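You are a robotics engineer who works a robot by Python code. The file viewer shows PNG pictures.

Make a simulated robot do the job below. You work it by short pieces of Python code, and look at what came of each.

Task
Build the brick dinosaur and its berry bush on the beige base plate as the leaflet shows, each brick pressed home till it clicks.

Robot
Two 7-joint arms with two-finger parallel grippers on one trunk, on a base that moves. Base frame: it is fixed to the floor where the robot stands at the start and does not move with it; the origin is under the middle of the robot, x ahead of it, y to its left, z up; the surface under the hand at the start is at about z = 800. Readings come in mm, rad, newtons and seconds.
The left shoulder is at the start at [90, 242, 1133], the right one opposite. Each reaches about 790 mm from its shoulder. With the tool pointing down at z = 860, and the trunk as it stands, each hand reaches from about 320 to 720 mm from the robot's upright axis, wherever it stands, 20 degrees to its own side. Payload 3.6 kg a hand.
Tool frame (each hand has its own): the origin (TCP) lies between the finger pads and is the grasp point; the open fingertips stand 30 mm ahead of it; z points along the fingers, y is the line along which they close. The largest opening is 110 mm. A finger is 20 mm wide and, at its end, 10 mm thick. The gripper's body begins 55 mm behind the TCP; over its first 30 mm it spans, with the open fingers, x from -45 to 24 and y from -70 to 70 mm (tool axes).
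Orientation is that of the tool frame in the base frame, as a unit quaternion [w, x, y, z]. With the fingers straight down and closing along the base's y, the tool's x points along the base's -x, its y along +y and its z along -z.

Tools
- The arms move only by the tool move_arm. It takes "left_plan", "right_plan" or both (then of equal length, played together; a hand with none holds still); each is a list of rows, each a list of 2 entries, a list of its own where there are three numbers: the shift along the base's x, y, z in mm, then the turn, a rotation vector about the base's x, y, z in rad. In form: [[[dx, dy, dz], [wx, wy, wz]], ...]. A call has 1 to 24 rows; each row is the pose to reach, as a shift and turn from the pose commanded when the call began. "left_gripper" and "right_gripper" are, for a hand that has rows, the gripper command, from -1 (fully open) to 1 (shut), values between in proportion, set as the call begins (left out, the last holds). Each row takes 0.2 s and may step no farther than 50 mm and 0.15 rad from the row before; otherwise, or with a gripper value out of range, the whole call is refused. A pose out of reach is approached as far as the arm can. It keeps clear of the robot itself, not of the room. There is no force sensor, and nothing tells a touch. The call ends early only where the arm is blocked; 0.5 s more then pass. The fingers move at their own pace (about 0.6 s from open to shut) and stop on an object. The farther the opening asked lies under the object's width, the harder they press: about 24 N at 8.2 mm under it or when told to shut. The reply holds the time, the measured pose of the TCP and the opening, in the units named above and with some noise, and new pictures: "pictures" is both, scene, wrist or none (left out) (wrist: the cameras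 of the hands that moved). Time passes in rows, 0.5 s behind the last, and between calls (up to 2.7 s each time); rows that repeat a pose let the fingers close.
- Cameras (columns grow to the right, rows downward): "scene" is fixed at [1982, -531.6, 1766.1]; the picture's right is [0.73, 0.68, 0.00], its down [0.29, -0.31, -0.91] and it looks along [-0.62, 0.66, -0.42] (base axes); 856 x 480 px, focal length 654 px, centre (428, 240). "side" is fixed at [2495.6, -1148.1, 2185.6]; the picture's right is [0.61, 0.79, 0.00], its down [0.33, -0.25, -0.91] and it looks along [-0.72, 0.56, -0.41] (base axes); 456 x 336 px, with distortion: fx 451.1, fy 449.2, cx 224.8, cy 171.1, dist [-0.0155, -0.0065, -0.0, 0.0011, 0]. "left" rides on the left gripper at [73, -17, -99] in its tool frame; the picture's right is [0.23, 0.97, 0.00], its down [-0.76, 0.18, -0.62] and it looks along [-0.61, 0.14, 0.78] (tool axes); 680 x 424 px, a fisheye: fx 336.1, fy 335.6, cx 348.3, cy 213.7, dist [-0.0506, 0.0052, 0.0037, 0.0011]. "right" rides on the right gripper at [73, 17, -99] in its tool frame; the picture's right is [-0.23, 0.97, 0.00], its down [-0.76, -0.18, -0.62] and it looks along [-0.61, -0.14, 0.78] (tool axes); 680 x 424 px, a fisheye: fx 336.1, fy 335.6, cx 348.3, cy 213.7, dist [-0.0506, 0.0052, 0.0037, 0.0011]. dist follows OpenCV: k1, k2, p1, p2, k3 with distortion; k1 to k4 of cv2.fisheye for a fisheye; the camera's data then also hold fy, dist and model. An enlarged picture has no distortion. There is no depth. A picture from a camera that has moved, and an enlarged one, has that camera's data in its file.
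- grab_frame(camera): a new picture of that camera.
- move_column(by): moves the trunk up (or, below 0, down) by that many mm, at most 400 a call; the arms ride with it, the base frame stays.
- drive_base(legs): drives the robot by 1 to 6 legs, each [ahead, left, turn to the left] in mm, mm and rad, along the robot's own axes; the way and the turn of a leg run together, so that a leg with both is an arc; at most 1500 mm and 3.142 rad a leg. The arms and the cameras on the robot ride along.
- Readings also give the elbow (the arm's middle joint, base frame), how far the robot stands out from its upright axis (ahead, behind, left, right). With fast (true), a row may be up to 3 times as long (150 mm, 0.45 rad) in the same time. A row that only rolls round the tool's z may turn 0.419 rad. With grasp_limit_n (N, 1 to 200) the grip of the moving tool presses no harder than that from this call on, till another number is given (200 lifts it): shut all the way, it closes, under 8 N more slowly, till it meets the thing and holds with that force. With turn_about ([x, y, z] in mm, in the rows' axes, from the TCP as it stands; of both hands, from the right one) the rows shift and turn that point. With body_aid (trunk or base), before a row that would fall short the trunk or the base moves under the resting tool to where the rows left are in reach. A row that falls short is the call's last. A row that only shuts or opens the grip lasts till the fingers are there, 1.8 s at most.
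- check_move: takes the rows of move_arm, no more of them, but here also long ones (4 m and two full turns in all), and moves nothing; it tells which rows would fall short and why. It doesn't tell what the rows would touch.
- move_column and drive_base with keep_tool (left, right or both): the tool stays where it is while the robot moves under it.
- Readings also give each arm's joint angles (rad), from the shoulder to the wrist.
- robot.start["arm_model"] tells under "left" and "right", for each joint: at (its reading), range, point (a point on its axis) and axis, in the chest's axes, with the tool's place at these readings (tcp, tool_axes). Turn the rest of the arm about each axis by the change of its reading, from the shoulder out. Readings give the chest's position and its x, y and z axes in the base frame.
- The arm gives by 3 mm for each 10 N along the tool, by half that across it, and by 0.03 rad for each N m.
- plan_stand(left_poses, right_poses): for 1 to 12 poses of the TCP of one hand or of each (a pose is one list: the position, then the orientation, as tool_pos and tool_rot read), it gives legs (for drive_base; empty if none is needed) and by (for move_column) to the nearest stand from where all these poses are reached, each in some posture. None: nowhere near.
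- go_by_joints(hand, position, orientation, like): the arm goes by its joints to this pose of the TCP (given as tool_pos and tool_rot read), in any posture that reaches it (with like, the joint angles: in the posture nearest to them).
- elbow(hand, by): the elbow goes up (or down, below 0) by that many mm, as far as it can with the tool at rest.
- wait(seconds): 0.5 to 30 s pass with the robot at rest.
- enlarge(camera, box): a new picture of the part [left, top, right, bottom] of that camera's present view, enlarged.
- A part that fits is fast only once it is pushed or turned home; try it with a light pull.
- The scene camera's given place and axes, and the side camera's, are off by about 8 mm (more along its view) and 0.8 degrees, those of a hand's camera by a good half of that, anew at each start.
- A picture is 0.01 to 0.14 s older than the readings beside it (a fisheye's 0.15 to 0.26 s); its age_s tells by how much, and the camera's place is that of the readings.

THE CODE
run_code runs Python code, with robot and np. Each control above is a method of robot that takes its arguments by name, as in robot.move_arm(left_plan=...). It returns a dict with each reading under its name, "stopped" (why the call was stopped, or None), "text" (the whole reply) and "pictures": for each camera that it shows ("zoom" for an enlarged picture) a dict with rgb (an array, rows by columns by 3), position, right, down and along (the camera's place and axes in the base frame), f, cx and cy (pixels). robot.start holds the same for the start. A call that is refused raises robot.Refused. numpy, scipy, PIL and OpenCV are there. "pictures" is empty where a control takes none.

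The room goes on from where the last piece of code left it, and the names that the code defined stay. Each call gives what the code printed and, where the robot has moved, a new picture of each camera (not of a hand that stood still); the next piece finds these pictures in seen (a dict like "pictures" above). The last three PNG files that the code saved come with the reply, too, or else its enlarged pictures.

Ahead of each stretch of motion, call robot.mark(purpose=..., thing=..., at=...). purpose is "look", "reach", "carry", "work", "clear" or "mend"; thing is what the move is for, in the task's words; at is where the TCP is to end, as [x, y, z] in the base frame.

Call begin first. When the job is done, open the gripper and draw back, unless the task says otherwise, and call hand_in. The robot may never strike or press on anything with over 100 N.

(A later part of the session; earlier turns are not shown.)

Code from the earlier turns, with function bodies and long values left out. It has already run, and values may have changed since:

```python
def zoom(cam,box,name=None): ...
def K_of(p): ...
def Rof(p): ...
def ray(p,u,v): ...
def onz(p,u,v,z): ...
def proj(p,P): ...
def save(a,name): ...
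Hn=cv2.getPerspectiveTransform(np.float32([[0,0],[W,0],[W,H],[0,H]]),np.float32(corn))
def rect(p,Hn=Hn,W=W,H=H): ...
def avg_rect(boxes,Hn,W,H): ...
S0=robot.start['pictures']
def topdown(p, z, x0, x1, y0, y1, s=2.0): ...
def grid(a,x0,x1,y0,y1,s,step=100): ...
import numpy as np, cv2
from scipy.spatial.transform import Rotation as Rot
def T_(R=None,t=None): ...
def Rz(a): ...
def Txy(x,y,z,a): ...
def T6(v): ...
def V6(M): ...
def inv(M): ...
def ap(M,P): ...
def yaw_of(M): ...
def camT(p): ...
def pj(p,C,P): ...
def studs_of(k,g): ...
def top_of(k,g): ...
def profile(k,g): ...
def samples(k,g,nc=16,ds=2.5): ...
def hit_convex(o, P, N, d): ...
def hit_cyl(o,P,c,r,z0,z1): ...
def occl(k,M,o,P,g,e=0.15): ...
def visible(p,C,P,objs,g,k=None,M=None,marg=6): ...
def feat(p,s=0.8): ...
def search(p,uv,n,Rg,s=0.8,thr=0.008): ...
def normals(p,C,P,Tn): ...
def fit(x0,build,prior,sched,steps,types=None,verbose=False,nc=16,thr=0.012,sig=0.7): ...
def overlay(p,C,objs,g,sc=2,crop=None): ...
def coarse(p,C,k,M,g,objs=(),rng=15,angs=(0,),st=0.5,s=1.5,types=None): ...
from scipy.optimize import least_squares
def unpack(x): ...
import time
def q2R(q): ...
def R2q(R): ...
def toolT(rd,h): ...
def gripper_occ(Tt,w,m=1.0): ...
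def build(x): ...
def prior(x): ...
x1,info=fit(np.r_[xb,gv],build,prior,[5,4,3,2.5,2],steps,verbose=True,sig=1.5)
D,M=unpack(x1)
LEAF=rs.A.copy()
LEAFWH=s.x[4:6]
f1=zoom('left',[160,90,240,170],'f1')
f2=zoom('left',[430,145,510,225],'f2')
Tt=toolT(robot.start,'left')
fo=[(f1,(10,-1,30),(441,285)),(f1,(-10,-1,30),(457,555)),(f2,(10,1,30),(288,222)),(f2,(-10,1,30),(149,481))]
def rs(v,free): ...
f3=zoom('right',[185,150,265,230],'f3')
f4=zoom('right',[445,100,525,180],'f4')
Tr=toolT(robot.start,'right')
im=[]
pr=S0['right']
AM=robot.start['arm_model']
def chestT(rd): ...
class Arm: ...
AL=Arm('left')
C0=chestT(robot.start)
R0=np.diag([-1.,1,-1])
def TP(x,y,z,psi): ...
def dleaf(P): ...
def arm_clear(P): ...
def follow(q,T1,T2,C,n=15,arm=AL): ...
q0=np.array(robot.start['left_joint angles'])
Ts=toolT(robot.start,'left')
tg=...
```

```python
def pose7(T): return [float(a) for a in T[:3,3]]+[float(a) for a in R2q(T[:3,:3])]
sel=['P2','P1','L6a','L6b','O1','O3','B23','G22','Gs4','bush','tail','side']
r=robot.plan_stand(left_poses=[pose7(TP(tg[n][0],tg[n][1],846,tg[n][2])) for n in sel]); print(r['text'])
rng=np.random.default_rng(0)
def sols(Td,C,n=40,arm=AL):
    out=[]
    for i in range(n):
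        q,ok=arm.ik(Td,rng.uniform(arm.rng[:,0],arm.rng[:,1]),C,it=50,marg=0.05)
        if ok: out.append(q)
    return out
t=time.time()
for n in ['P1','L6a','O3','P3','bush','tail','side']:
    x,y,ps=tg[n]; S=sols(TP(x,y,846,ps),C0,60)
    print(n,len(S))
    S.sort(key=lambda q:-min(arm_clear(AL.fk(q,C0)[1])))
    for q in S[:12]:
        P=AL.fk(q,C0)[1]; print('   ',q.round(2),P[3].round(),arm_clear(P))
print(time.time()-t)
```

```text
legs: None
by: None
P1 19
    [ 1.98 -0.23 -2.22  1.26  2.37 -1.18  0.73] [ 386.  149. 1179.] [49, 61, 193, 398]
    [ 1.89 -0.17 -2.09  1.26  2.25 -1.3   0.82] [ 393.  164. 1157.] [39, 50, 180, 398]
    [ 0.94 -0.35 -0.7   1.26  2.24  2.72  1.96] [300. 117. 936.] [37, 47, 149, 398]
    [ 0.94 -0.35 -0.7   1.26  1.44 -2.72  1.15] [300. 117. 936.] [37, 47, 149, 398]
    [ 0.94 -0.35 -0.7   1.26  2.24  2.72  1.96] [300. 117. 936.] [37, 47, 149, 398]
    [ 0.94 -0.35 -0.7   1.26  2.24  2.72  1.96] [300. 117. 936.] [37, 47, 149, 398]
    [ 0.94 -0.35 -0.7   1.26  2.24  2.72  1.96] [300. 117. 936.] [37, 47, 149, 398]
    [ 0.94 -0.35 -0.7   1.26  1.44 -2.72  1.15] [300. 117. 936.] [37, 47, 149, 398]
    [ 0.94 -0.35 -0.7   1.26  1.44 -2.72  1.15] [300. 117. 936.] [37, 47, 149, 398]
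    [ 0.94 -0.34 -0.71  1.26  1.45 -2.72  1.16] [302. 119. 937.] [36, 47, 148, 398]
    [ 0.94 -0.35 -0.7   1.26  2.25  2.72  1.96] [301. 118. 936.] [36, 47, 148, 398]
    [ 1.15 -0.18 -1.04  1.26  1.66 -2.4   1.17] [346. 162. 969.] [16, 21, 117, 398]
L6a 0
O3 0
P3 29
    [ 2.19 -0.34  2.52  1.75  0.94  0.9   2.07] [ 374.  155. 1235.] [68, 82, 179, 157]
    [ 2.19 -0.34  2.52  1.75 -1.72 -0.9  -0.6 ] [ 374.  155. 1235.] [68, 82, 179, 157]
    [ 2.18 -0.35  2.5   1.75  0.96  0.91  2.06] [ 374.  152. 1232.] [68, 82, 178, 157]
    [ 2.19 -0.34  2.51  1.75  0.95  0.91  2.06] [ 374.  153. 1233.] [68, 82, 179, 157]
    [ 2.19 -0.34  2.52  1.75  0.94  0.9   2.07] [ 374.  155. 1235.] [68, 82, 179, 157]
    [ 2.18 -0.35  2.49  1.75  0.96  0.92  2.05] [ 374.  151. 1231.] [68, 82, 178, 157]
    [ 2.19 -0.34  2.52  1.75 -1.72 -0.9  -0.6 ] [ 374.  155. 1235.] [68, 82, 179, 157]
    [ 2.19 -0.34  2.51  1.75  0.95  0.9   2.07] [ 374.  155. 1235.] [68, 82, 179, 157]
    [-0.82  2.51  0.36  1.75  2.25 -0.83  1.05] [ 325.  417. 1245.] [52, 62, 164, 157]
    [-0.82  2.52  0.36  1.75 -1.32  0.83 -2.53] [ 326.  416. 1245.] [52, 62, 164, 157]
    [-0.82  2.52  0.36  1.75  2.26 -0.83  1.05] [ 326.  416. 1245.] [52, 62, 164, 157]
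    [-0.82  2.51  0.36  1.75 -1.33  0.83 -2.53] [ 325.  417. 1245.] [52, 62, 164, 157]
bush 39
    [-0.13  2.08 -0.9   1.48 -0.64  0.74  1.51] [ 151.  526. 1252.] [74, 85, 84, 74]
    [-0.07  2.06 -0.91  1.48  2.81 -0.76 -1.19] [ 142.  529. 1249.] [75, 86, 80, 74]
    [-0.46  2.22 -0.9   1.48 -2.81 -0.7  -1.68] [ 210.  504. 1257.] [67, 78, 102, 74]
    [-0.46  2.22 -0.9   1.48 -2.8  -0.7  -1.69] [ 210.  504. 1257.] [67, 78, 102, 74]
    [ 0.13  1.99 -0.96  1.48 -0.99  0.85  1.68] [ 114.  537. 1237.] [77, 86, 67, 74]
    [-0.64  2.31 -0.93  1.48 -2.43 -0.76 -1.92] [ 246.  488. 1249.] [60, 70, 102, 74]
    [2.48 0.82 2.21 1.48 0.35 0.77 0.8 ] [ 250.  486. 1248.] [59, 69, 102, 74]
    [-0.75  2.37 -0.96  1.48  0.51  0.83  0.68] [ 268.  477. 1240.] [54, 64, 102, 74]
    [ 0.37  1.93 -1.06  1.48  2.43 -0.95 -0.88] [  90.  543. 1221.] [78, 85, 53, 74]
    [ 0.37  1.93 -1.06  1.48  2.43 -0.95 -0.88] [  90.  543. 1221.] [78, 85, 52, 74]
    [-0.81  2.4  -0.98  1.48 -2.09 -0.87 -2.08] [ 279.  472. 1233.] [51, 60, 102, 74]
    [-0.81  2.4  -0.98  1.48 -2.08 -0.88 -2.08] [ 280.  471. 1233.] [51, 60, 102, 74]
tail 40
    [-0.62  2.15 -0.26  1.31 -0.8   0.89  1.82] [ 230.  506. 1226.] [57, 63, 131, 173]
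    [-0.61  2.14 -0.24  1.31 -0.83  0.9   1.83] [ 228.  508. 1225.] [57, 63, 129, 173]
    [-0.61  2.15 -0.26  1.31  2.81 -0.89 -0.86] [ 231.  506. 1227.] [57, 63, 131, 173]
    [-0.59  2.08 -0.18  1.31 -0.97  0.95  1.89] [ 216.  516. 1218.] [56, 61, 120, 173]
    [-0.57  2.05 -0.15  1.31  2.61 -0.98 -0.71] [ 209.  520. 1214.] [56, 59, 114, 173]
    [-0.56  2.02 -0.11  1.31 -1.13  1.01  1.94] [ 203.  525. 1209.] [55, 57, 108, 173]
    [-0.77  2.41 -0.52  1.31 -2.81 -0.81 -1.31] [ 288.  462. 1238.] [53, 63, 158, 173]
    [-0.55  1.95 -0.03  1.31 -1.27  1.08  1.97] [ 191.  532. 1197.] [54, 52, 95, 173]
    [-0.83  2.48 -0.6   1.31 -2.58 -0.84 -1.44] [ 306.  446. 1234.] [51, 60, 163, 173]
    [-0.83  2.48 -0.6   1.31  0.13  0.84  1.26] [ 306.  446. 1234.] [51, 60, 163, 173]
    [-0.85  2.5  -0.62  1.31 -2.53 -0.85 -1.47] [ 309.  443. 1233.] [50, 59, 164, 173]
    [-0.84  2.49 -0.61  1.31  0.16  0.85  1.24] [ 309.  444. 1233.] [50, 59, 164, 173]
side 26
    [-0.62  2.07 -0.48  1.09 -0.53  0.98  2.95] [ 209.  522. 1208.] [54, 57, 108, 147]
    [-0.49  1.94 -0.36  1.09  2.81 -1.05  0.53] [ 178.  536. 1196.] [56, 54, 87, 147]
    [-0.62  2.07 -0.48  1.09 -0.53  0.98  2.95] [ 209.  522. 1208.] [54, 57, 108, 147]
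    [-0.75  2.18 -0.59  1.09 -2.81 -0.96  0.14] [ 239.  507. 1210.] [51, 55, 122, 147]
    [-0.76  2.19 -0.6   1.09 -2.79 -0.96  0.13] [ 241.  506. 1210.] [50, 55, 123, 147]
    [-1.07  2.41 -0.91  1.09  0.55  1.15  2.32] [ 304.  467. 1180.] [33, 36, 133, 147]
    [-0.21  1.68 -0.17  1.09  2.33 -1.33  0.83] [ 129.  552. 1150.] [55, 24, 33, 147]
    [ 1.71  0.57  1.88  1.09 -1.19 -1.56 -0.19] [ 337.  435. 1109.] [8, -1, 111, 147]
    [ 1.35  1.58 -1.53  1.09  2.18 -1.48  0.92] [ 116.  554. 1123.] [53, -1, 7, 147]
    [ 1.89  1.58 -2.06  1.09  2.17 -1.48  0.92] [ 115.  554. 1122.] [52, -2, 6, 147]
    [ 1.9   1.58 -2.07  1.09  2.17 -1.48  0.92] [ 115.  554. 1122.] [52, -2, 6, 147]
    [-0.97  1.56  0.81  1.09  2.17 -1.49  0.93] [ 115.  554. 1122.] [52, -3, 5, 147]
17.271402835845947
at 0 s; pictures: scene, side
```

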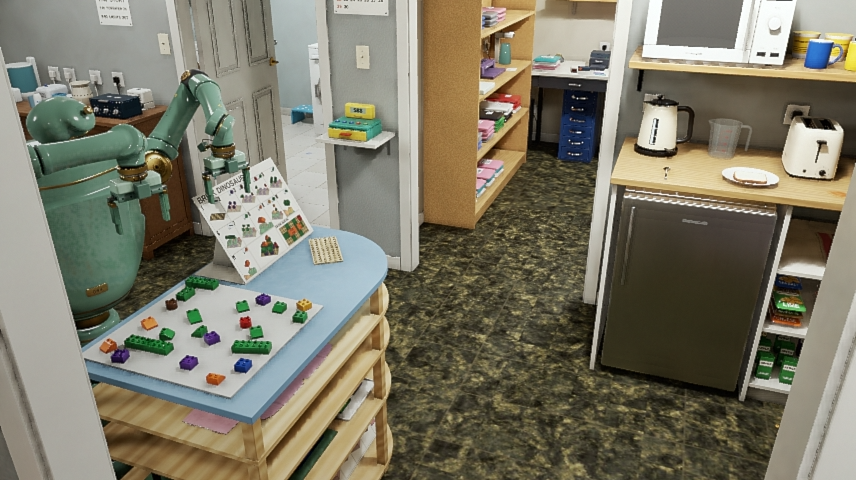

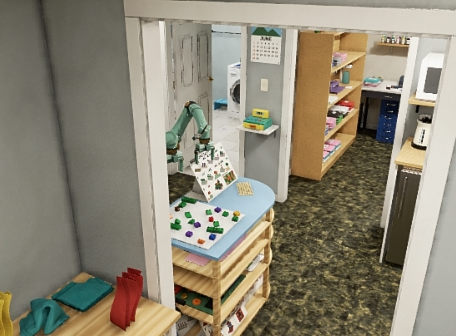

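```python
nv=np.array([np.cos(np.radians(23.5)),np.sin(np.radians(23.5))]); ev=np.array([-nv[1],nv[0]]); O_=np.array([361.,350])
def sn(P): d=np.array(P[:2])-O_; return np.array([d@ev,d@nv])
def xy(s,n): return O_+s*ev+n*nv
sc=robot.start['pictures']['scene']
for uv in [(146,260),(190,234),(240,262),(410,270),(330,268),(200,232)]: P=onz(sc,*uv,0); print('floor',uv,P.round(),sn(P).round())
for uv in [(84,372),(250,420),(200,272)]: P=onz(sc,*uv,802); print('table',uv,P.round(),sn(P).round())
def manifold(Td,q,C,arm=AL,step=0.12,n=30):
    out=[q]
    for sg in (1,-1):
        qq=q.copy(); prev=None
        for i in range(n):
            J=arm.jac(qq,C)[2]; nvv=np.linalg.svd(J)[2][-1]
            if prev is None: nvv=nvv*sg*np.sign(nvv[np.argmax(abs(nvv))])
            elif nvv@prev<0: nvv=-nvv
            prev=nvv; q2=qq+step*nvv
            if (q2<arm.rng[:,0]+.03).any() or (q2>arm.rng[:,1]-.03).any(): break
            q2,ok=arm.ik(Td,q2,C,it=6)
            if not ok: break
            qq=q2; out.append(qq) if sg==1 else out.insert(0,qq)
    return out
def stand(s,n,h,dz):
    sh=xy(s,n); b=sh-(Rz(np.radians(h))@np.array([90.8,242,0]))[:2]
    return Txy(b[0],b[1],dz,np.radians(h))@C0,b
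def evalstand(s,n,h,dz,keys,show=True):
    C,b=stand(s,n,h,dz); Ts2=AL.fk(q0,C)[0]
    Tm=TP(520,260,980,-20); qm,ok=follow(q0,Ts2,Tm,C,8)
    print('stand',s,n,h,dz,'base',b.round(),sn(b).round(),ok)
    for k in keys:
        x,y,ps=tg[k]; Td=TP(x,y,846,ps); q,ok=follow(qm,Tm,Td,C,8)
        if not ok: print('  ',k,'FAIL',q.round(2),(AL.fk(q,C)[0][:3,3]-Td[:3,3]).round()); continue
        ms=manifold(Td,q,C,n=12); cl=[min(arm_clear(AL.fk(a,C)[1])) for a in ms]; j=int(np.argmax(cl))
        if show: print('  ',k,q.round(2),AL.fk(q,C)[1][3].round(),arm_clear(AL.fk(q,C)[1]),'best',cl[j],'worst',min(cl),len(ms))
keys=['P2','P1','BR','L6a','L6a2','L6b','O1','O2','O3','B23','G22','Gs4','bush','tail','side','side2']
evalstand(-30,-270,-50,0,keys); evalstand(-40,-240,-50,90,keys)
```

```text
floor (146, 260) [-1651.   883.     0.] [ 1291. -1633.]
floor (190, 234) [-1806.  1254.     0.] [ 1693. -1627.]
floor (240, 262) [-1215.  1253.     0.] [ 1456. -1086.]
floor (410, 270) [-401. 1871.    0.] [1699.  -92.]
floor (330, 268) [-762. 1569.    0.] [1566. -543.]
floor (200, 232) [-1788.  1315.     0.] [ 1742. -1586.]
table (84, 372) [ 476. -145.  802.] [-500.  -92.]
table (250, 420) [922.  33. 802.] [-515.  388.]
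table (200, 272) [205. 317. 802.] [  32. -156.]
stand -30 -270 -50 0 base [-118.  129.] [ -12. -528.] True
   P2 [-1.13  2.29  0.64  1.03  2.5  -1.24  0.05] [ 436.  192. 1163.] [41, 54, 203, 402] best 52 worst 41 5
   P1 [-1.02  2.44  0.66  1.52  2.25 -1.1   0.86] [ 425.  150. 1198.] [54, 69, 228, 398] best 59 worst 48 5
   BR [-0.1   1.67 -0.19  2.48  1.64 -1.42  2.26] [ 386.  388. 1150.] [12, 19, 91, 147] best 12 worst 12 1
   L6a FAIL [ 2.42  2.55 -2.33  2.49  1.9  -2.3   0.74] [ 37.   8. -21.]
   L6a2 FAIL [ 2.42  2.55 -2.33  2.49  1.9  -2.3   2.31] [ 37.   8. -21.]
   L6b [-1.09  2.12  0.43  0.84  2.72 -1.26  1.44] [ 436.  247. 1156.] [31, 43, 184, 362] best 33 worst 28 3
   O1 [-1.    2.44  0.7   1.76  2.08 -1.08  0.55] [ 423.  150. 1205.] [55, 70, 230, 371] best 60 worst 48 5
   O2 [-0.71  2.16  0.37  2.17  1.8  -1.01  2.18] [ 423.  255. 1223.] [44, 57, 186, 249] best 65 worst 17 14
   O3 FAIL [-1.13  2.38  0.36  0.76  2.84 -1.19 -0.29] [-40.  14.  17.]
   B23 FAIL [ 2.39  1.99 -2.55  2.49  1.76 -1.88  0.95] [ 24.  -4. -12.]
   G22 [ 0.36  1.54 -0.49  1.01  2.17 -1.52  1.28] [ 383.  393. 1115.] [1, 3, 135, 293] best 3 worst -43 25
   Gs4 [-0.05  2.04 -0.81  1.54  2.62 -0.79  2.44] [ 378.  361. 1247.] [45, 57, 195, 220] best 48 worst 22 15
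   bush [ 1.29  2.54 -2.33  1.4   2.64 -0.89 -1.14] [ 129.  513. 1229.] [63, 76, 65, 74] best 63 worst 62 3
   tail [ 1.47  2.35 -2.03  1.3   2.33 -1.18 -0.58] [ 184.  519. 1179.] [43, 41, 75, 173] best 48 worst -58 19
   side [ 1.45  2.35 -2.28  1.01  2.7  -1.15  0.52] [ 180.  520. 1178.] [44, 42, 72, 147] best 44 worst -26 11
   side2 [ 1.31  2.51 -2.23  1.42  2.52 -0.94  0.62] [ 137.  515. 1222.] [61, 72, 73, 98] best 61 worst 59 5
stand -40 -240 -50 90 base [-87. 132.] [ -22. -498.] True
   P2 [ 0.93  0.81 -0.64  1.06  1.56 -1.82  0.35] [ 430.  226. 1070.] [56, 61, 152, 402] best 87 worst 49 25
   P1 [ 0.85  0.65 -0.72  1.48  1.55 -2.04  1.17] [ 403.  195. 1030.] [51, 54, 134, 398] best 91 worst 44 25
   BR [ 0.36  1.37 -0.9   2.39  1.3  -1.5   2.35] [ 408.  387. 1141.] [69, 74, 98, 147] best 82 worst -15 25
   L6a FAIL [ 1.15  1.74 -2.16  2.49  0.78 -1.01  1.19] [  9.   2. -13.]
   L6a2 FAIL [ 1.16  1.74 -2.16  2.49  0.78 -1.01  2.76] [  9.   2. -13.]
   L6b [ 0.83  1.04 -0.6   0.91  1.68 -1.67  1.76] [ 434.  293. 1098.] [56, 60, 151, 362] best 82 worst 41 25
   O1 [ 0.8   0.65 -0.79  1.7   1.57 -2.09  0.82] [ 395.  203. 1020.] [47, 47, 120, 371] best 91 worst 33 25
   O2 [ 0.52  1.03 -0.75  2.1   1.54 -1.87  2.35] [ 403.  325. 1062.] [46, 38, 105, 249] best 80 worst -36 25
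   O3 FAIL [ 1.4   0.56 -0.4   0.05  0.98 -1.53 -0.38] [-16.  19.  19.]
   B23 FAIL [ 0.7   1.56 -1.48  2.49  1.04 -1.24  1.24] [ 2. -0. -2.]
   G22 [ 0.54  1.5  -0.96  1.06  2.16 -1.17  1.19] [ 414.  393. 1185.] [81, 91, 195, 293] best 86 worst 58 25
   Gs4 [ 0.19  1.77 -0.95  1.55  2.12 -0.75  2.74] [ 406.  404. 1260.] [103, 117, 229, 220] best 112 worst 93 24
   bush [ 1.57  2.55 -2.51  1.3   2.44 -0.78 -1.14] [ 142.  529. 1250.] [111, 121, 81, 74] best 74 worst 74 1
   tail [ 1.55  2.25 -2.39  1.26  2.39 -0.85 -0.78] [ 237.  520. 1240.] [103, 112, 145, 173] best 106 worst 29 15
   side [ 1.71  2.34 -2.54  0.93  2.62 -1.    0.42] [ 205.  527. 1210.] [96, 94, 109, 147] best 94 worst 43 8
   side2 [ 1.49  2.42 -2.53  1.35  2.53 -0.7   0.45] [ 181.  528. 1261.] [110, 124, 109, 98] best 98 worst 91 4
at 0 s; pictures: none, as the robot has not moved
```

```python
robot.mark(purpose='reach',thing='purple brick',at=[502,322,846])
RD_=robot.move_column(by=90); print(RD_['text'])
```

```text
clock: 1.7
left_tool_pos: [294.8, 377.2, 1180.0]
left_tool_rot: [0.001, 0.0, 1.0, 0.0]
left_width: 109.8
left_joint angles: [0.387, 2.431, -0.19, 2.272, 2.747, -1.419, 0.745]
left_elbow: [25.9, 452.6, 1458.8]
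right_tool_pos: [405.8, 70.1, 1219.5]
right_tool_rot: [0.0, 0.0, 1.0, 0.003]
right_width: 109.9
right_joint angles: [2.283, -0.016, -1.702, 1.388, -1.562, 1.887, -2.388]
right_elbow: [320.6, -207.5, 1398.4]
trunk travel left (down, up): [-340.0, 423.0]
robot x, y, heading: [-1.5, -1.1, 0.004]
stands out: [465.0, 270.0, 525.0, 296.0]
chest position: [41.6, -0.0, 1226.3]
chest axes: [[0.9933, -0.0001, -0.1156], [0.0, 1.0, -0.0003], [0.1156, 0.0003, 0.9933]]
at 2 s; pictures: scene, right, left, side
```

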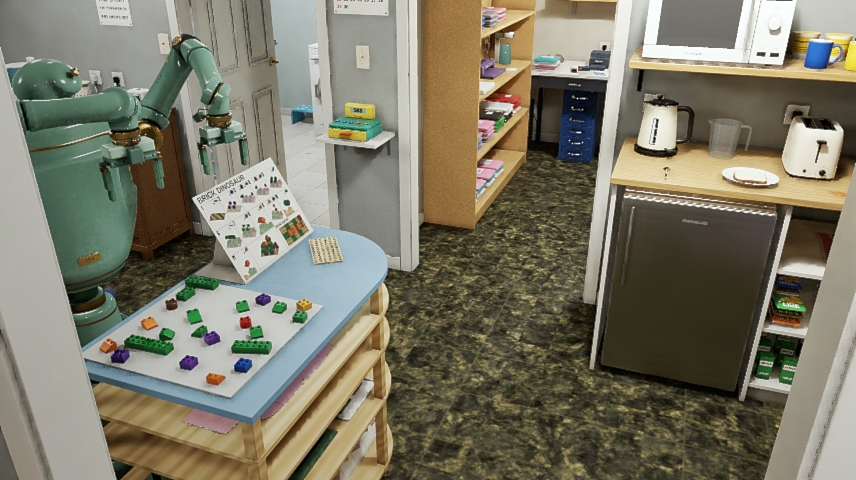

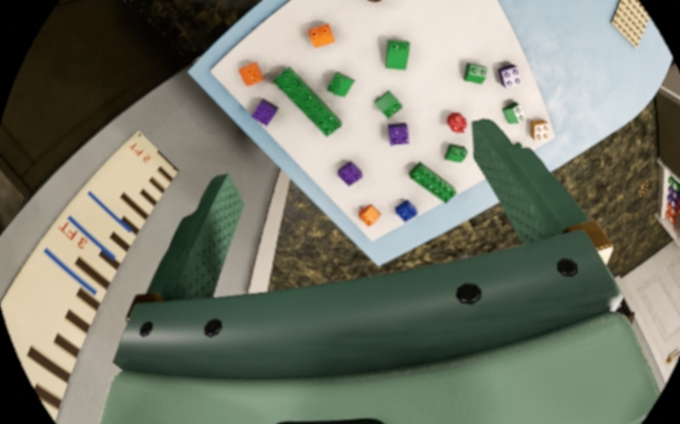

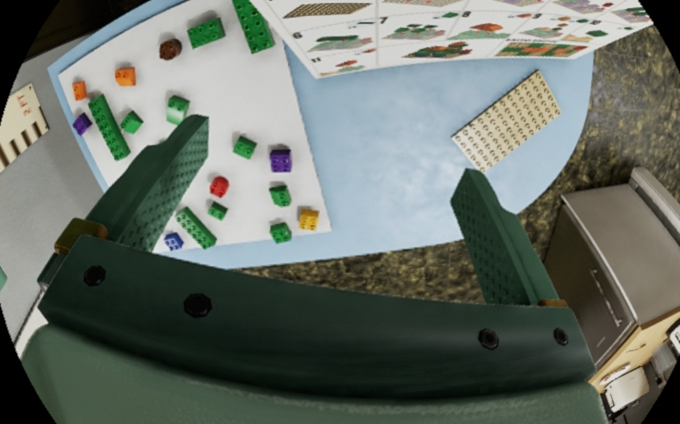

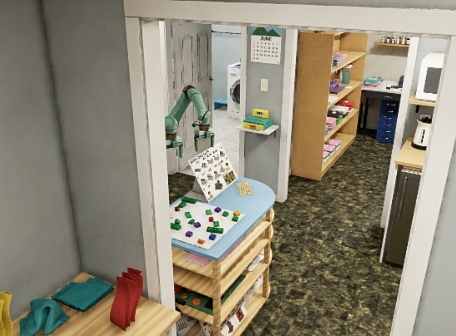

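```python
LF2=avg_rect([[185,155,327,235],[186.08,155.58,328.08,235.58]],Hn@S,4200,3000)
save(cv2.resize(LF2[0:1180,0:3400],None,fx=.55,fy=.55,interpolation=cv2.INTER_AREA),'a.png')
def ez(cam,box): return robot.enlarge(camera=cam,box=[float(b) for b in box])['pictures']['zoom']
V1=[('left',ez('left',b)) for b in ([445,60,570,180],[200,125,330,250],[140,0,290,130],[65,60,200,170])]+[('right',ez('right',b)) for b in ([230,15,420,150],[325,110,480,230])]
RD1=RD_
C1=chestT(RD_); q0=np.array(RD_['left_joint angles']); sh0=ap(C1,AL.pt[1]); print(sh0)
def stand(s,n,h,dz=0):
    sh=xy(s,n); b=sh-(Rz(np.radians(h))@sh0)[:2]
    return Txy(b[0],b[1],dz,np.radians(h))@C1,b
evalstand(-35,-242,-35,0,keys); evalstand(-40,-238,-45,0,keys)
```

```text
Traceback (most recent call last):
  File "code21", line 2, in <module>
    LF2=avg_rect([[185,155,327,235],[186.08,155.58,328.08,235.58]],Hn@S,4200,3000)
                                                                   ~~^~
ValueError: matmul: Input operand 1 has a mismatch in its core dimension 0, with gufunc signature (n?,k),(k,m?)->(n?,m?) (size 26 is different from 3)
at 2 s; pictures: none, as the robot has not moved
```

```python
LF2=avg_rect([[185,155,327,235],[186.08,155.58,328.08,235.58]],Hn@np.diag([.5,.5,1]),4200,3000)
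save(cv2.resize(LF2[0:1180,0:3400],None,fx=.55,fy=.55,interpolation=cv2.INTER_AREA),'a.png')
def ez(cam,box): return robot.enlarge(camera=cam,box=[float(b) for b in box])['pictures']['zoom']
V1=[('left',ez('left',b)) for b in ([445,60,570,180],[200,125,330,250],[140,0,290,130],[65,60,200,170])]+[('right',ez('right',b)) for b in ([230,15,420,150],[325,110,480,230])]
RD1=RD_
C1=chestT(RD_); q0=np.array(RD_['left_joint angles']); sh0=ap(C1,AL.pt[1]); print(sh0)
def stand(s,n,h,dz=0):
    sh=xy(s,n); b=sh-(Rz(np.radians(h))@sh0)[:2]
    return Txy(b[0],b[1],dz,np.radians(h))@C1,b
evalstand(-35,-242,-35,0,keys); evalstand(-40,-238,-45,0,keys)
```

```text
[  60.90086682  241.49874206 1224.18242567]
stand -35 -242 -35 0 base [-35.  59.] [-109. -480.] True
   P2 FAIL [-1.13  2.55  0.38  1.41  2.4  -0.74  0.04] [-26.  28.  39.]
   P1 FAIL [-1.13  2.55  0.63  1.8   1.91 -0.8   0.98] [-5. 56. 53.]
   BR [-1.13  2.5   0.23  2.37  0.93 -0.76  2.78] [ 462.  225. 1278.] [113, 136, 147, 147] best 113 worst 113 1
   L6a FAIL [ 1.12  1.61 -2.1   2.49  0.91 -1.15  1.03] [  8.   2. -11.]
   L6a2 FAIL [ 1.11  1.61 -2.09  2.49  0.91 -1.15  2.61] [  8.   2. -11.]
   L6b FAIL [-1.13  2.49  0.08  1.23  2.84 -0.7   1.27] [-26.   7.  29.]
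   O1 FAIL [-1.13  2.55  0.67  1.97  1.76 -0.82  0.62] [ 9. 58. 55.]
   O2 FAIL [-1.13  2.55  0.46  2.12  1.45 -0.74  2.38] [ 4.  9. 14.]
   O3 FAIL [-1.13  2.55  0.24  1.16  2.84 -0.77 -0.45] [-59.  48.  62.]
   B23 [-1.13  2.38  0.07  2.49  0.66 -0.85  1.76] [ 460.  269. 1268.] [111, 129, 84, 83] best 83 worst 83 1
   G22 FAIL [-1.13  2.15  0.04  1.14  2.84 -0.77  0.8 ] [-8. -0.  8.]
   Gs4 [-0.88  2.1  -0.16  1.54  2.45 -0.55  2.48] [ 427.  362. 1284.] [110, 127, 241, 220] best 112 worst 93 15
   bush [ 1.42  2.28 -2.43  1.32  2.44 -0.77 -1.13] [ 142.  533. 1253.] [113, 123, 82, 74] best 74 worst 30 12
   tail [ 1.    1.89 -2.15  1.27  2.71 -0.7  -1.  ] [ 271.  510. 1260.] [107, 120, 171, 173] best 107 worst 61 14
   side [ 1.56  2.04 -2.54  0.95  2.7  -0.95  0.38] [ 211.  529. 1217.] [99, 100, 116, 147] best 99 worst -1 13
   side2 [ 1.18  2.09 -2.42  1.36  2.76 -0.61  0.28] [ 206.  527. 1272.] [112, 127, 122, 98] best 98 worst 36 13
stand -40 -238 -45 0 base [-55.  91.] [ -72. -485.] True
   P2 [ 0.83  0.67 -0.49  1.06  1.44 -1.95  0.34] [ 418.  216. 1049.] [51, 55, 139, 402] best 81 worst 49 25
   P1 FAIL [-1.13  2.55  0.51  1.69  2.02 -0.74  0.94] [-3. 30. 33.]
   BR [-0.07  1.11 -0.45  2.39  1.38 -1.84  2.27] [ 352.  413. 1072.] [47, 34, 55, 147] best 72 worst -54 25
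   L6a FAIL [ 1.1   1.69 -2.16  2.49  0.81 -1.06  1.14] [  9.   2. -13.]
   L6a2 FAIL [ 1.1   1.7  -2.16  2.49  0.81 -1.05  2.71] [  9.   2. -13.]
   L6b FAIL [-1.13  2.31  0.06  1.17  2.84 -0.74  1.27] [-18.   5.  20.]
   O1 FAIL [-1.13  2.55  0.57  1.88  1.81 -0.77  0.64] [ 6. 31. 35.]
   O2 [-1.13  2.46  0.38  2.11  1.4  -0.71  2.47] [ 465.  177. 1278.] [114, 141, 236, 249] best 115 worst 114 2
   O3 FAIL [ 1.33  0.48 -0.38  0.05  0.93 -1.52 -0.38] [-15.  21.  17.]
   B23 FAIL [ 0.37  1.49 -1.2   2.49  1.08 -1.33  1.19] [ 2. -0. -2.]
   G22 [ 0.22  1.34 -0.43  1.08  1.91 -1.41  1.31] [ 397.  407. 1145.] [67, 73, 166, 293] best 81 worst 8 25
   Gs4 [-0.43  1.84 -0.48  1.56  2.19 -0.67  2.69] [ 415.  392. 1270.] [106, 122, 235, 220] best 112 worst 95 21
   bush [ 1.52  2.51 -2.43  1.31  2.33 -0.84 -1.06] [ 129.  530. 1242.] [111, 116, 72, 74] best 74 worst 72 3
   tail [ 1.35  2.11 -2.38  1.27  2.54 -0.76 -0.89] [ 255.  515. 1252.] [105, 117, 161, 173] best 107 worst 14 16
   side [ 1.63  2.26 -2.53  0.94  2.61 -0.99  0.42] [ 205.  528. 1211.] [97, 95, 109, 147] best 95 worst -1 12
   side2 [ 1.34  2.3  -2.53  1.35  2.64 -0.65  0.37] [ 194.  527. 1267.] [111, 126, 116, 98] best 98 worst 71 8
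at 2 s; pictures: a.png
```

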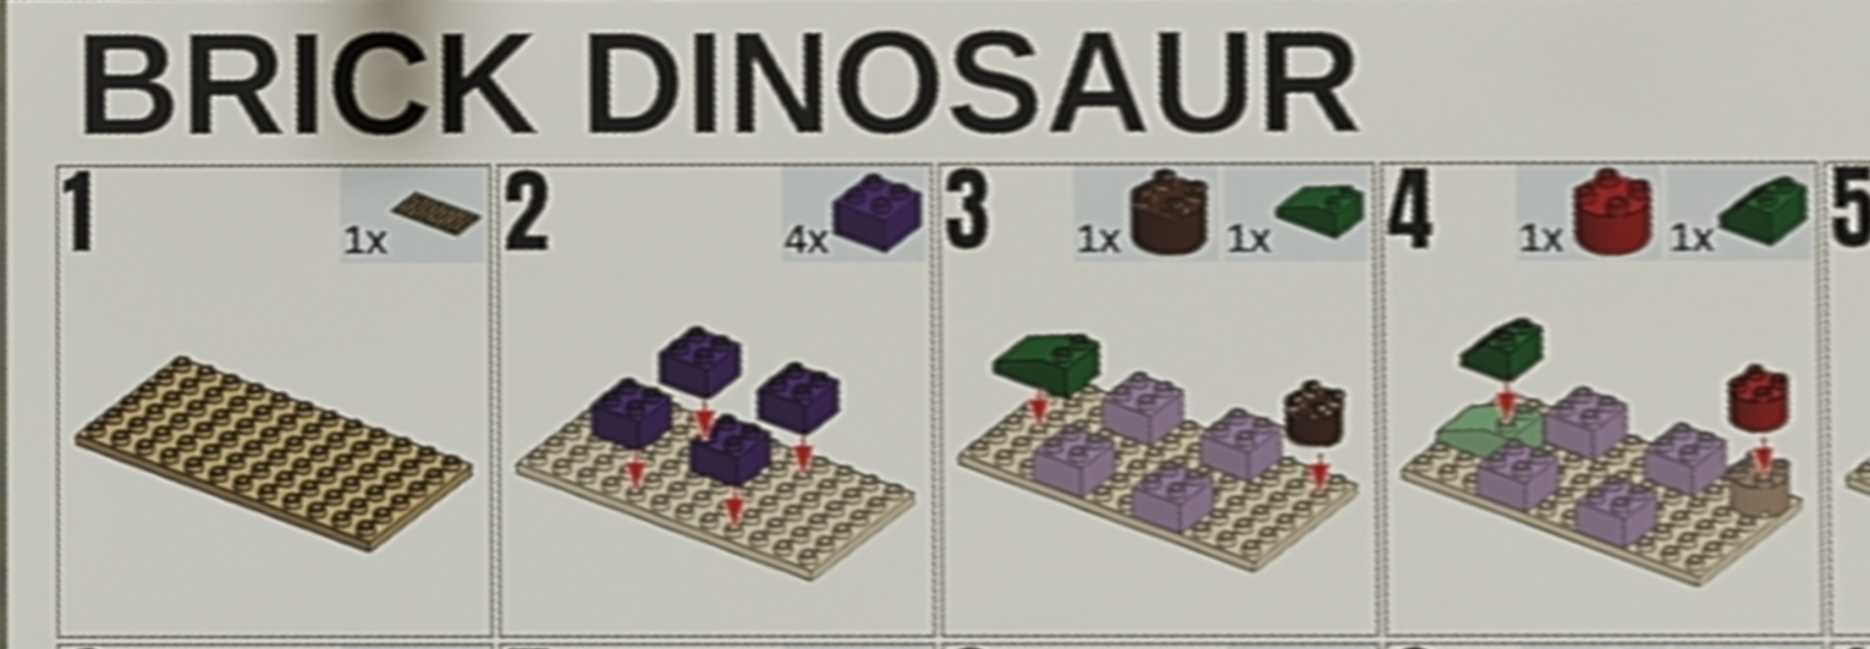

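```python
def show_circle(p,cam):
    a=p['rgb'].copy(); C=camT(p)@(D[cam] if cam in D else np.eye(4))
    for z in (50,250):
        t=np.linspace(0,2*np.pi,80); q=pj(p,C,np.c_[270*np.cos(t),270*np.sin(t),np.full(80,z)])
        cv2.polylines(a,[q.round().astype(np.int32)],False,(255,0,255),1)
    return a
p=ez('scene',[40,290,330,480]); save(show_circle(p,'scene'),'a.png')
p=ez('side',[130,200,290,336]); save(cv2.resize(show_circle(p,'side'),None,fx=2,fy=2),'b.png')
a=seen['left']['rgb'].astype(float); b=seen['right']['rgb'].astype(float)
save(np.clip(255*(np.hstack([a,b])/255)**0.45,0,255),'c.png')
```

```text
at 2 s; pictures: a.png, b.png, c.png
```

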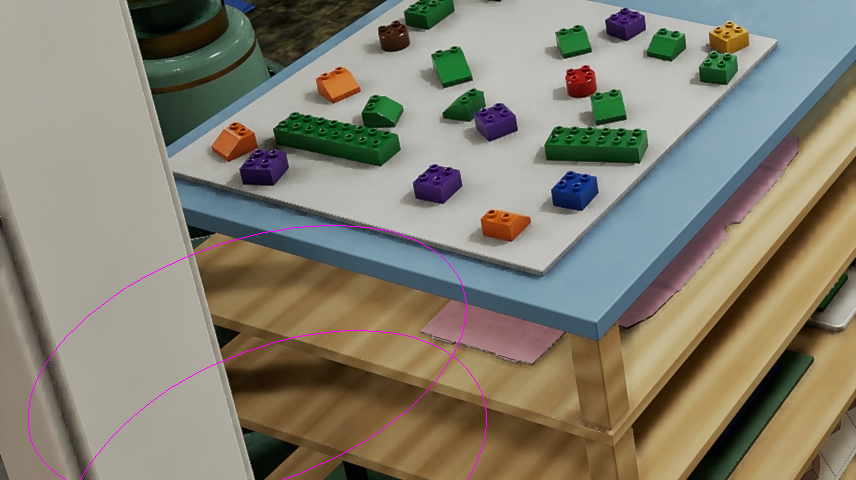

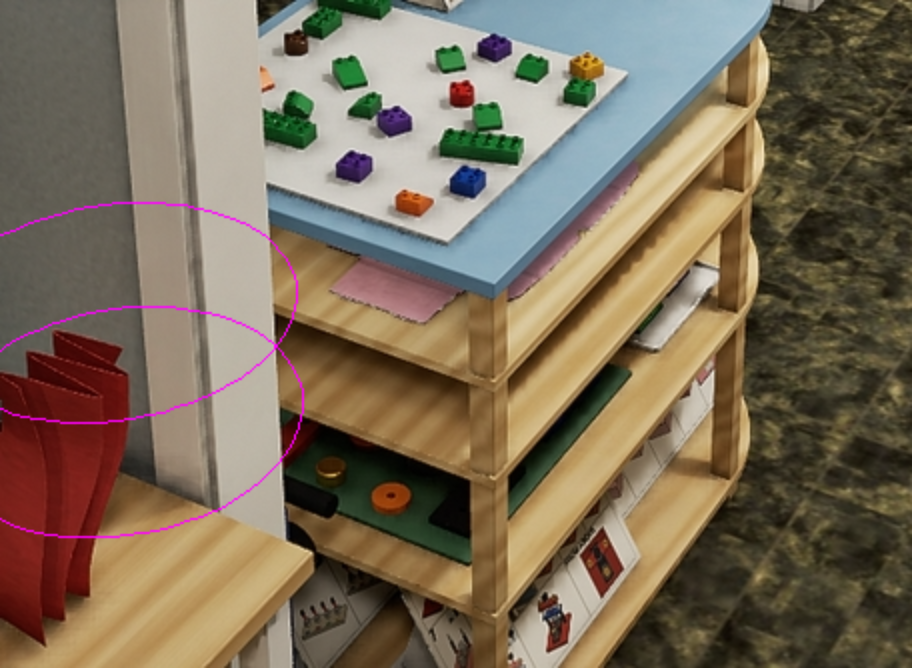

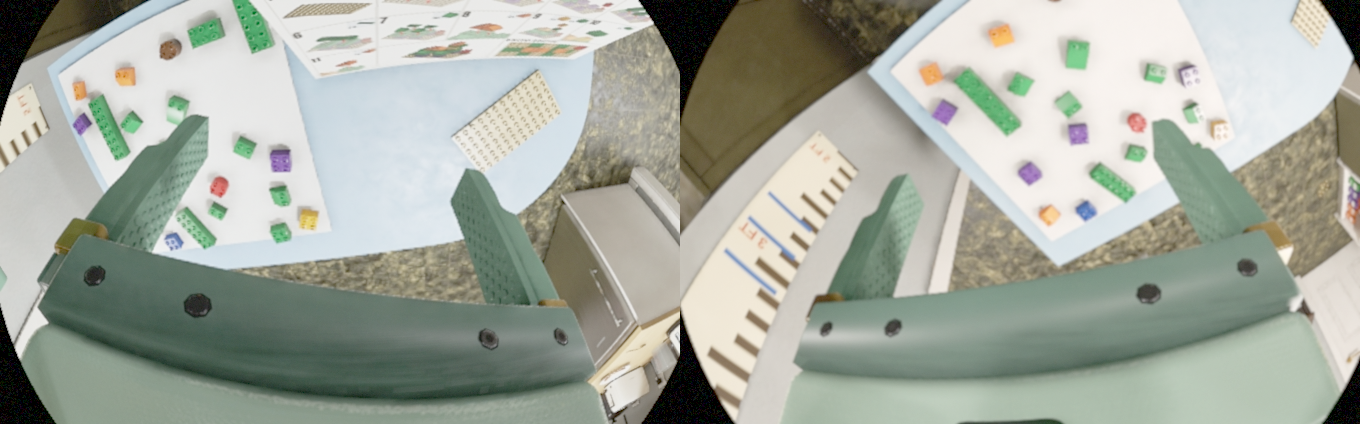

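```python
def tri(obs):
    A=np.zeros((3,3)); b=np.zeros(3)
    for p,uv in obs:
        d=ray(p,*uv); Pm=np.eye(3)-np.outer(d,d); A+=Pm; b+=Pm@p['position']
    return np.linalg.solve(A,b)
pr=seen['right']; plf=seen['left']
for a,b in [((138,131),(30,84)),((178,171),(48,127))]:
    P=tri([(pr,a),(plf,b)]); print(P.round(),sn(P).round())
for uv in [(190,70),(160,40),(115,5),(100,115),(20,185),(288,170),(280,165)]:
    P=onz(pr,*uv,0); print(uv,P.round(),sn(P).round(),ray(pr,*uv).round(2))
w=ez('right',[0,0,260,260]); a=np.clip(255*(w['rgb']/255.)**0.45,0,255); save(a,'a.png')
save(cv2.resize(np.clip(255*(pr['rgb'][:300,:340]/255.)**0.45,0,255),None,fx=3,fy=3),'b.png')
```

```text
[ 468. -480.  652.] [-804. -233.]
[ 604. -419.  655.] [-802.  -83.]
(190, 70) [ 439. -619.    0.] [-920. -315.] [ 0.07 -0.47 -0.88]
(160, 40) [ 249. -707.    0.] [-925. -524.] [-0.05 -0.52 -0.86]
(115, 5) [ -29. -875.    0.] [-968. -846.] [-0.22 -0.58 -0.79]
(100, 115) [  432. -1230.     0.] [-1477.  -565.] [ 0.05 -0.71 -0.71]
(20, 185) [  520. -2457.     0.] [-2637.  -973.] [ 0.06 -0.89 -0.46]
(288, 170) [1038. -356.    0.] [-917.  339.] [ 0.45 -0.28 -0.85]
(280, 165) [1003. -384.    0.] [-929.  296.] [ 0.43 -0.3  -0.85]
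at 2 s; pictures: a.png, b.png
```

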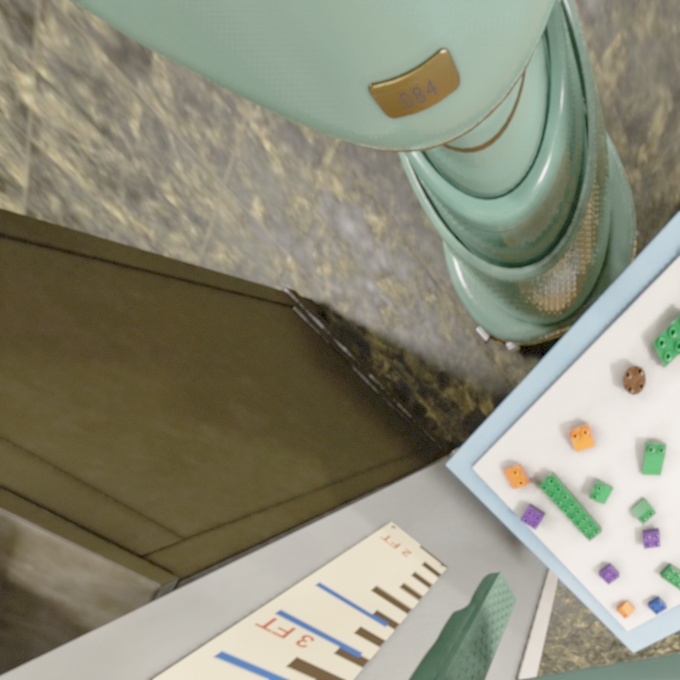

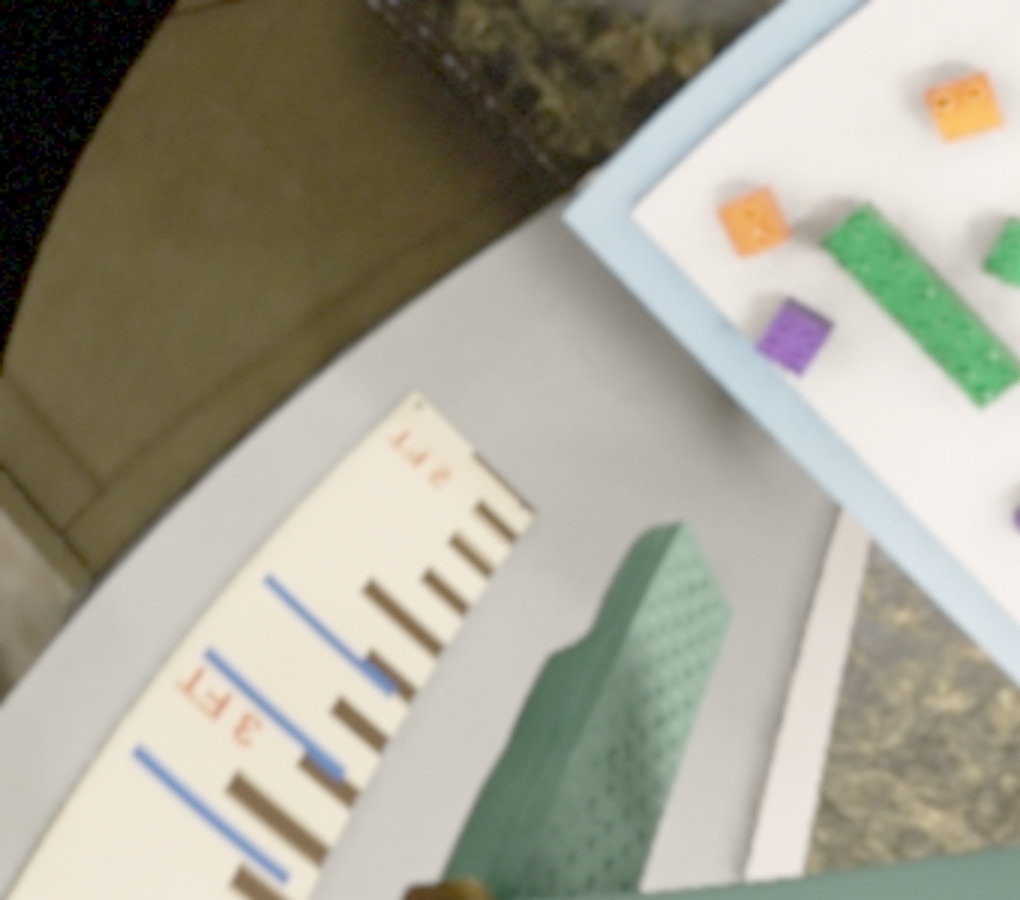

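```python
for uv in [(447,260),(460,305),(490,335),(540,342),(600,300),(636,240),(630,190),(610,135)]:
    print(uv,[ (onz(w,*uv,z)[:2].round(), np.linalg.norm(onz(w,*uv,z)[:2]).round()) for z in (60,180)])
def evalstand2(s,n,h,keys,seed=(1.0,1.2,-1.2,1.6,1.6,-1.5,1.0)):
    C,b=stand(s,n,h,0)
    Tm=TP(500,300,960,-20); qm,ok=AL.ik(Tm,seed,C)
    print('stand',s,n,h,'base',b.round(),sn(b).round(),ok,qm.round(2),AL.fk(qm,C)[1][3].round())
    for k in keys:
        x,y,ps=tg[k]; Td=TP(x,y,846,ps); q,ok=follow(qm,Tm,Td,C,10)
        if not ok: print('  ',k,'FAIL',q.round(2),(AL.fk(q,C)[0][:3,3]-Td[:3,3]).round()); continue
        print('  ',k,q.round(2),AL.fk(q,C)[1][3].round(),arm_clear(AL.fk(q,C)[1]))
evalstand2(-38,-242,-40,keys); evalstand2(-38,-242,-40,keys,(.5,1.4,-1.2,1.6,2.0,-1.0,1.0))
```

```text
(447, 260) [(array([ -38., -292.]), np.float64(294.0)), (array([  -3., -256.]), np.float64(256.0))]
(460, 305) [(array([  50., -304.]), np.float64(308.0)), (array([  77., -266.]), np.float64(278.0))]
(490, 335) [(array([ 132., -246.]), np.float64(279.0)), (array([ 151., -214.]), np.float64(263.0))]
(540, 342) [(array([184., -96.]), np.float64(208.0)), (array([198., -79.]), np.float64(213.0))]
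(600, 300) [(array([138., 116.]), np.float64(180.0)), (array([156., 113.]), np.float64(193.0))]
(636, 240) [(array([ 49., 242.]), np.float64(247.0)), (array([ 76., 227.]), np.float64(240.0))]
(630, 190) [(array([-36., 241.]), np.float64(243.0)), (array([ -1., 226.]), np.float64(226.0))]
(610, 135) [(array([-125.,  207.]), np.float64(242.0)), (array([-81., 196.]), np.float64(212.0))]
stand -38 -242 -40 base [-48.  73.] [ -91. -485.] True [ 0.91  1.89 -1.25  2.05  1.95 -1.29  0.9 ] [ 316.  481. 1281.]
   P2 [ 1.1   0.75 -1.11  1.03  1.69 -1.66  0.32] [ 441.  230. 1099.] [65, 73, 170, 402]
   P1 [ 1.05  0.63 -1.2   1.47  1.64 -1.8   1.15] [ 428.  199. 1073.] [63, 70, 163, 398]
   BR [ 0.75  1.27 -1.37  2.38  1.32 -1.54  2.33] [ 398.  393. 1132.] [66, 69, 92, 147]
   L6a FAIL [ 1.16  1.66 -2.18  2.49  0.87 -1.1   1.07] [  8.   2. -12.]
   L6a2 FAIL [ 1.16  1.66 -2.18  2.49  0.87 -1.1   2.64] [  8.   2. -11.]
   L6b [ 1.07  0.96 -1.12  0.88  1.8  -1.55  1.73] [ 440.  292. 1119.] [64, 70, 166, 362]
   O1 [ 1.01  0.63 -1.25  1.69  1.62 -1.85  0.8 ] [ 423.  203. 1064.] [60, 65, 154, 371]
   O2 [ 0.88  1.   -1.27  2.09  1.53 -1.72  2.34] [ 419.  320. 1091.] [56, 55, 129, 249]
   O3 FAIL [ 1.35  0.39 -0.78  0.05  1.28 -1.52 -0.37] [-21.  18.  17.]
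   B23 FAIL [ 0.76  1.45 -1.57  2.49  1.11 -1.36  1.16] [ 0. -0. -0.]
   G22 [ 0.9   1.35 -1.24  1.04  2.02 -1.3   1.25] [ 403.  399. 1163.] [73, 81, 178, 293]
   Gs4 [ 0.75  1.58 -1.28  1.54  1.9  -1.08  2.91] [ 372.  444. 1209.] [88, 99, 192, 220]
   bush [ 1.59  2.48 -2.34  1.3   2.2  -0.94 -0.97] [ 109.  529. 1227.] [111, 102, 60, 74]
   tail [ 1.47  2.09 -2.31  1.26  2.33 -0.88 -0.74] [ 229.  523. 1235.] [103, 110, 139, 173]
   side [ 1.62  2.16 -2.53  0.93  2.63 -0.99  0.42] [ 205.  528. 1211.] [97, 95, 109, 147]
   side2 [ 1.42  2.3  -2.42  1.35  2.4  -0.76  0.55] [ 165.  530. 1254.] [112, 122, 100, 98]
stand -38 -242 -40 base [-48.  73.] [ -91. -485.] True [ 0.66  1.93 -1.07  2.05  1.96 -1.17  0.86] [ 323.  470. 1304.]
   P2 [ 1.    0.7  -0.87  1.03  1.58 -1.79  0.33] [ 431.  225. 1077.] [58, 64, 155, 402]
   P1 [ 0.92  0.57 -0.98  1.47  1.58 -1.95  1.16] [ 410.  197. 1045.] [55, 58, 142, 398]
   BR [ 0.51  1.25 -1.1   2.38  1.34 -1.63  2.3 ] [ 385.  401. 1115.] [61, 59, 82, 147]
   L6a FAIL [ 1.15  1.66 -2.17  2.49  0.87 -1.1   1.07] [  8.   2. -12.]
   L6a2 FAIL [ 1.15  1.66 -2.17  2.49  0.87 -1.1   2.64] [  8.   2. -11.]
   L6b [ 0.96  0.91 -0.85  0.88  1.68 -1.66  1.75] [ 433.  289. 1100.] [57, 61, 151, 362]
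   O1 [ 0.87  0.57 -1.04  1.69  1.58 -2.02  0.81] [ 402.  204. 1033.] [51, 52, 128, 371]
   O2 [ 0.68  0.95 -1.03  2.09  1.54 -1.87  2.34] [ 400.  325. 1062.] [46, 37, 103, 249]
   O3 FAIL [ 1.35  0.4  -0.6   0.05  1.1  -1.52 -0.37] [-18.  21.  19.]
   B23 FAIL [ 0.54  1.45 -1.33  2.49  1.12 -1.39  1.15] [ 0. -0. -0.]
   G22 [ 0.7   1.32 -0.96  1.04  1.96 -1.37  1.28] [ 398.  402. 1151.] [69, 75, 169, 293]
   Gs4 [ 0.47  1.58 -1.    1.54  1.9  -1.08  2.91] [ 372.  444. 1209.] [89, 99, 193, 220]
   bush [ 1.53  2.44 -2.39  1.3   2.29 -0.88 -1.03] [ 121.  530. 1237.] [112, 112, 68, 74]
   tail [ 1.35  2.04 -2.32  1.26  2.47 -0.81 -0.83] [ 245.  518. 1246.] [105, 115, 153, 173]
   side [ 1.61  2.15 -2.54  0.93  2.64 -0.99  0.41] [ 206.  527. 1211.] [97, 96, 110, 147]
   side2 [ 1.35  2.24 -2.46  1.35  2.54 -0.69  0.45] [ 182.  528. 1263.] [112, 125, 110, 98]
at 2 s; pictures: none, as the robot has not moved
```

```python
def drive_to(x,y,hdeg,rd,**kw):
    bx,by,bh=rd['robot x, y, heading']; d=Rz(-bh)[:2,:2]@np.array([x-bx,y-by]); th=np.radians(hdeg)-bh
    if abs(th)>1e-3:
        A=np.array([[np.sin(th),-(1-np.cos(th))],[1-np.cos(th),np.sin(th)]])/th; d=np.linalg.solve(A,d)
    return robot.drive_base(legs=[[float(d[0]),float(d[1]),float(th)]],**kw)
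robot.mark(purpose='reach',thing='purple brick',at=[502,322,846])
RD_=drive_to(-46,73,-40,RD_); print(RD_['text'])
```

```text
clock: 3.9
left_tool_pos: [423.9, 180.5, 1181.7]
left_tool_rot: [0.002, 0.334, 0.943, -0.001]
left_width: 109.8
left_joint angles: [0.386, 2.431, -0.188, 2.269, 2.749, -1.421, 0.745]
left_elbow: [259.5, 407.1, 1454.0]
right_tool_pos: [317.4, -128.2, 1220.0]
right_tool_rot: [-0.002, 0.332, 0.943, 0.0]
right_width: 109.9
right_joint angles: [2.286, -0.024, -1.707, 1.374, -1.56, 1.897, -2.398]
right_elbow: [76.1, -288.3, 1396.0]
trunk travel left (down, up): [-339.0, 424.0]
robot x, y, heading: [-42.6, 73.2, -0.678]
stands out: [466.0, 325.0, 524.0, 296.0]
chest position: [-11.0, 46.1, 1223.9]
chest axes: [[0.7729, -0.6239, -0.1154], [0.6281, 0.7781, -0.0001], [0.0899, -0.0724, 0.9933]]
at 4 s; pictures: scene, right, left, side
```

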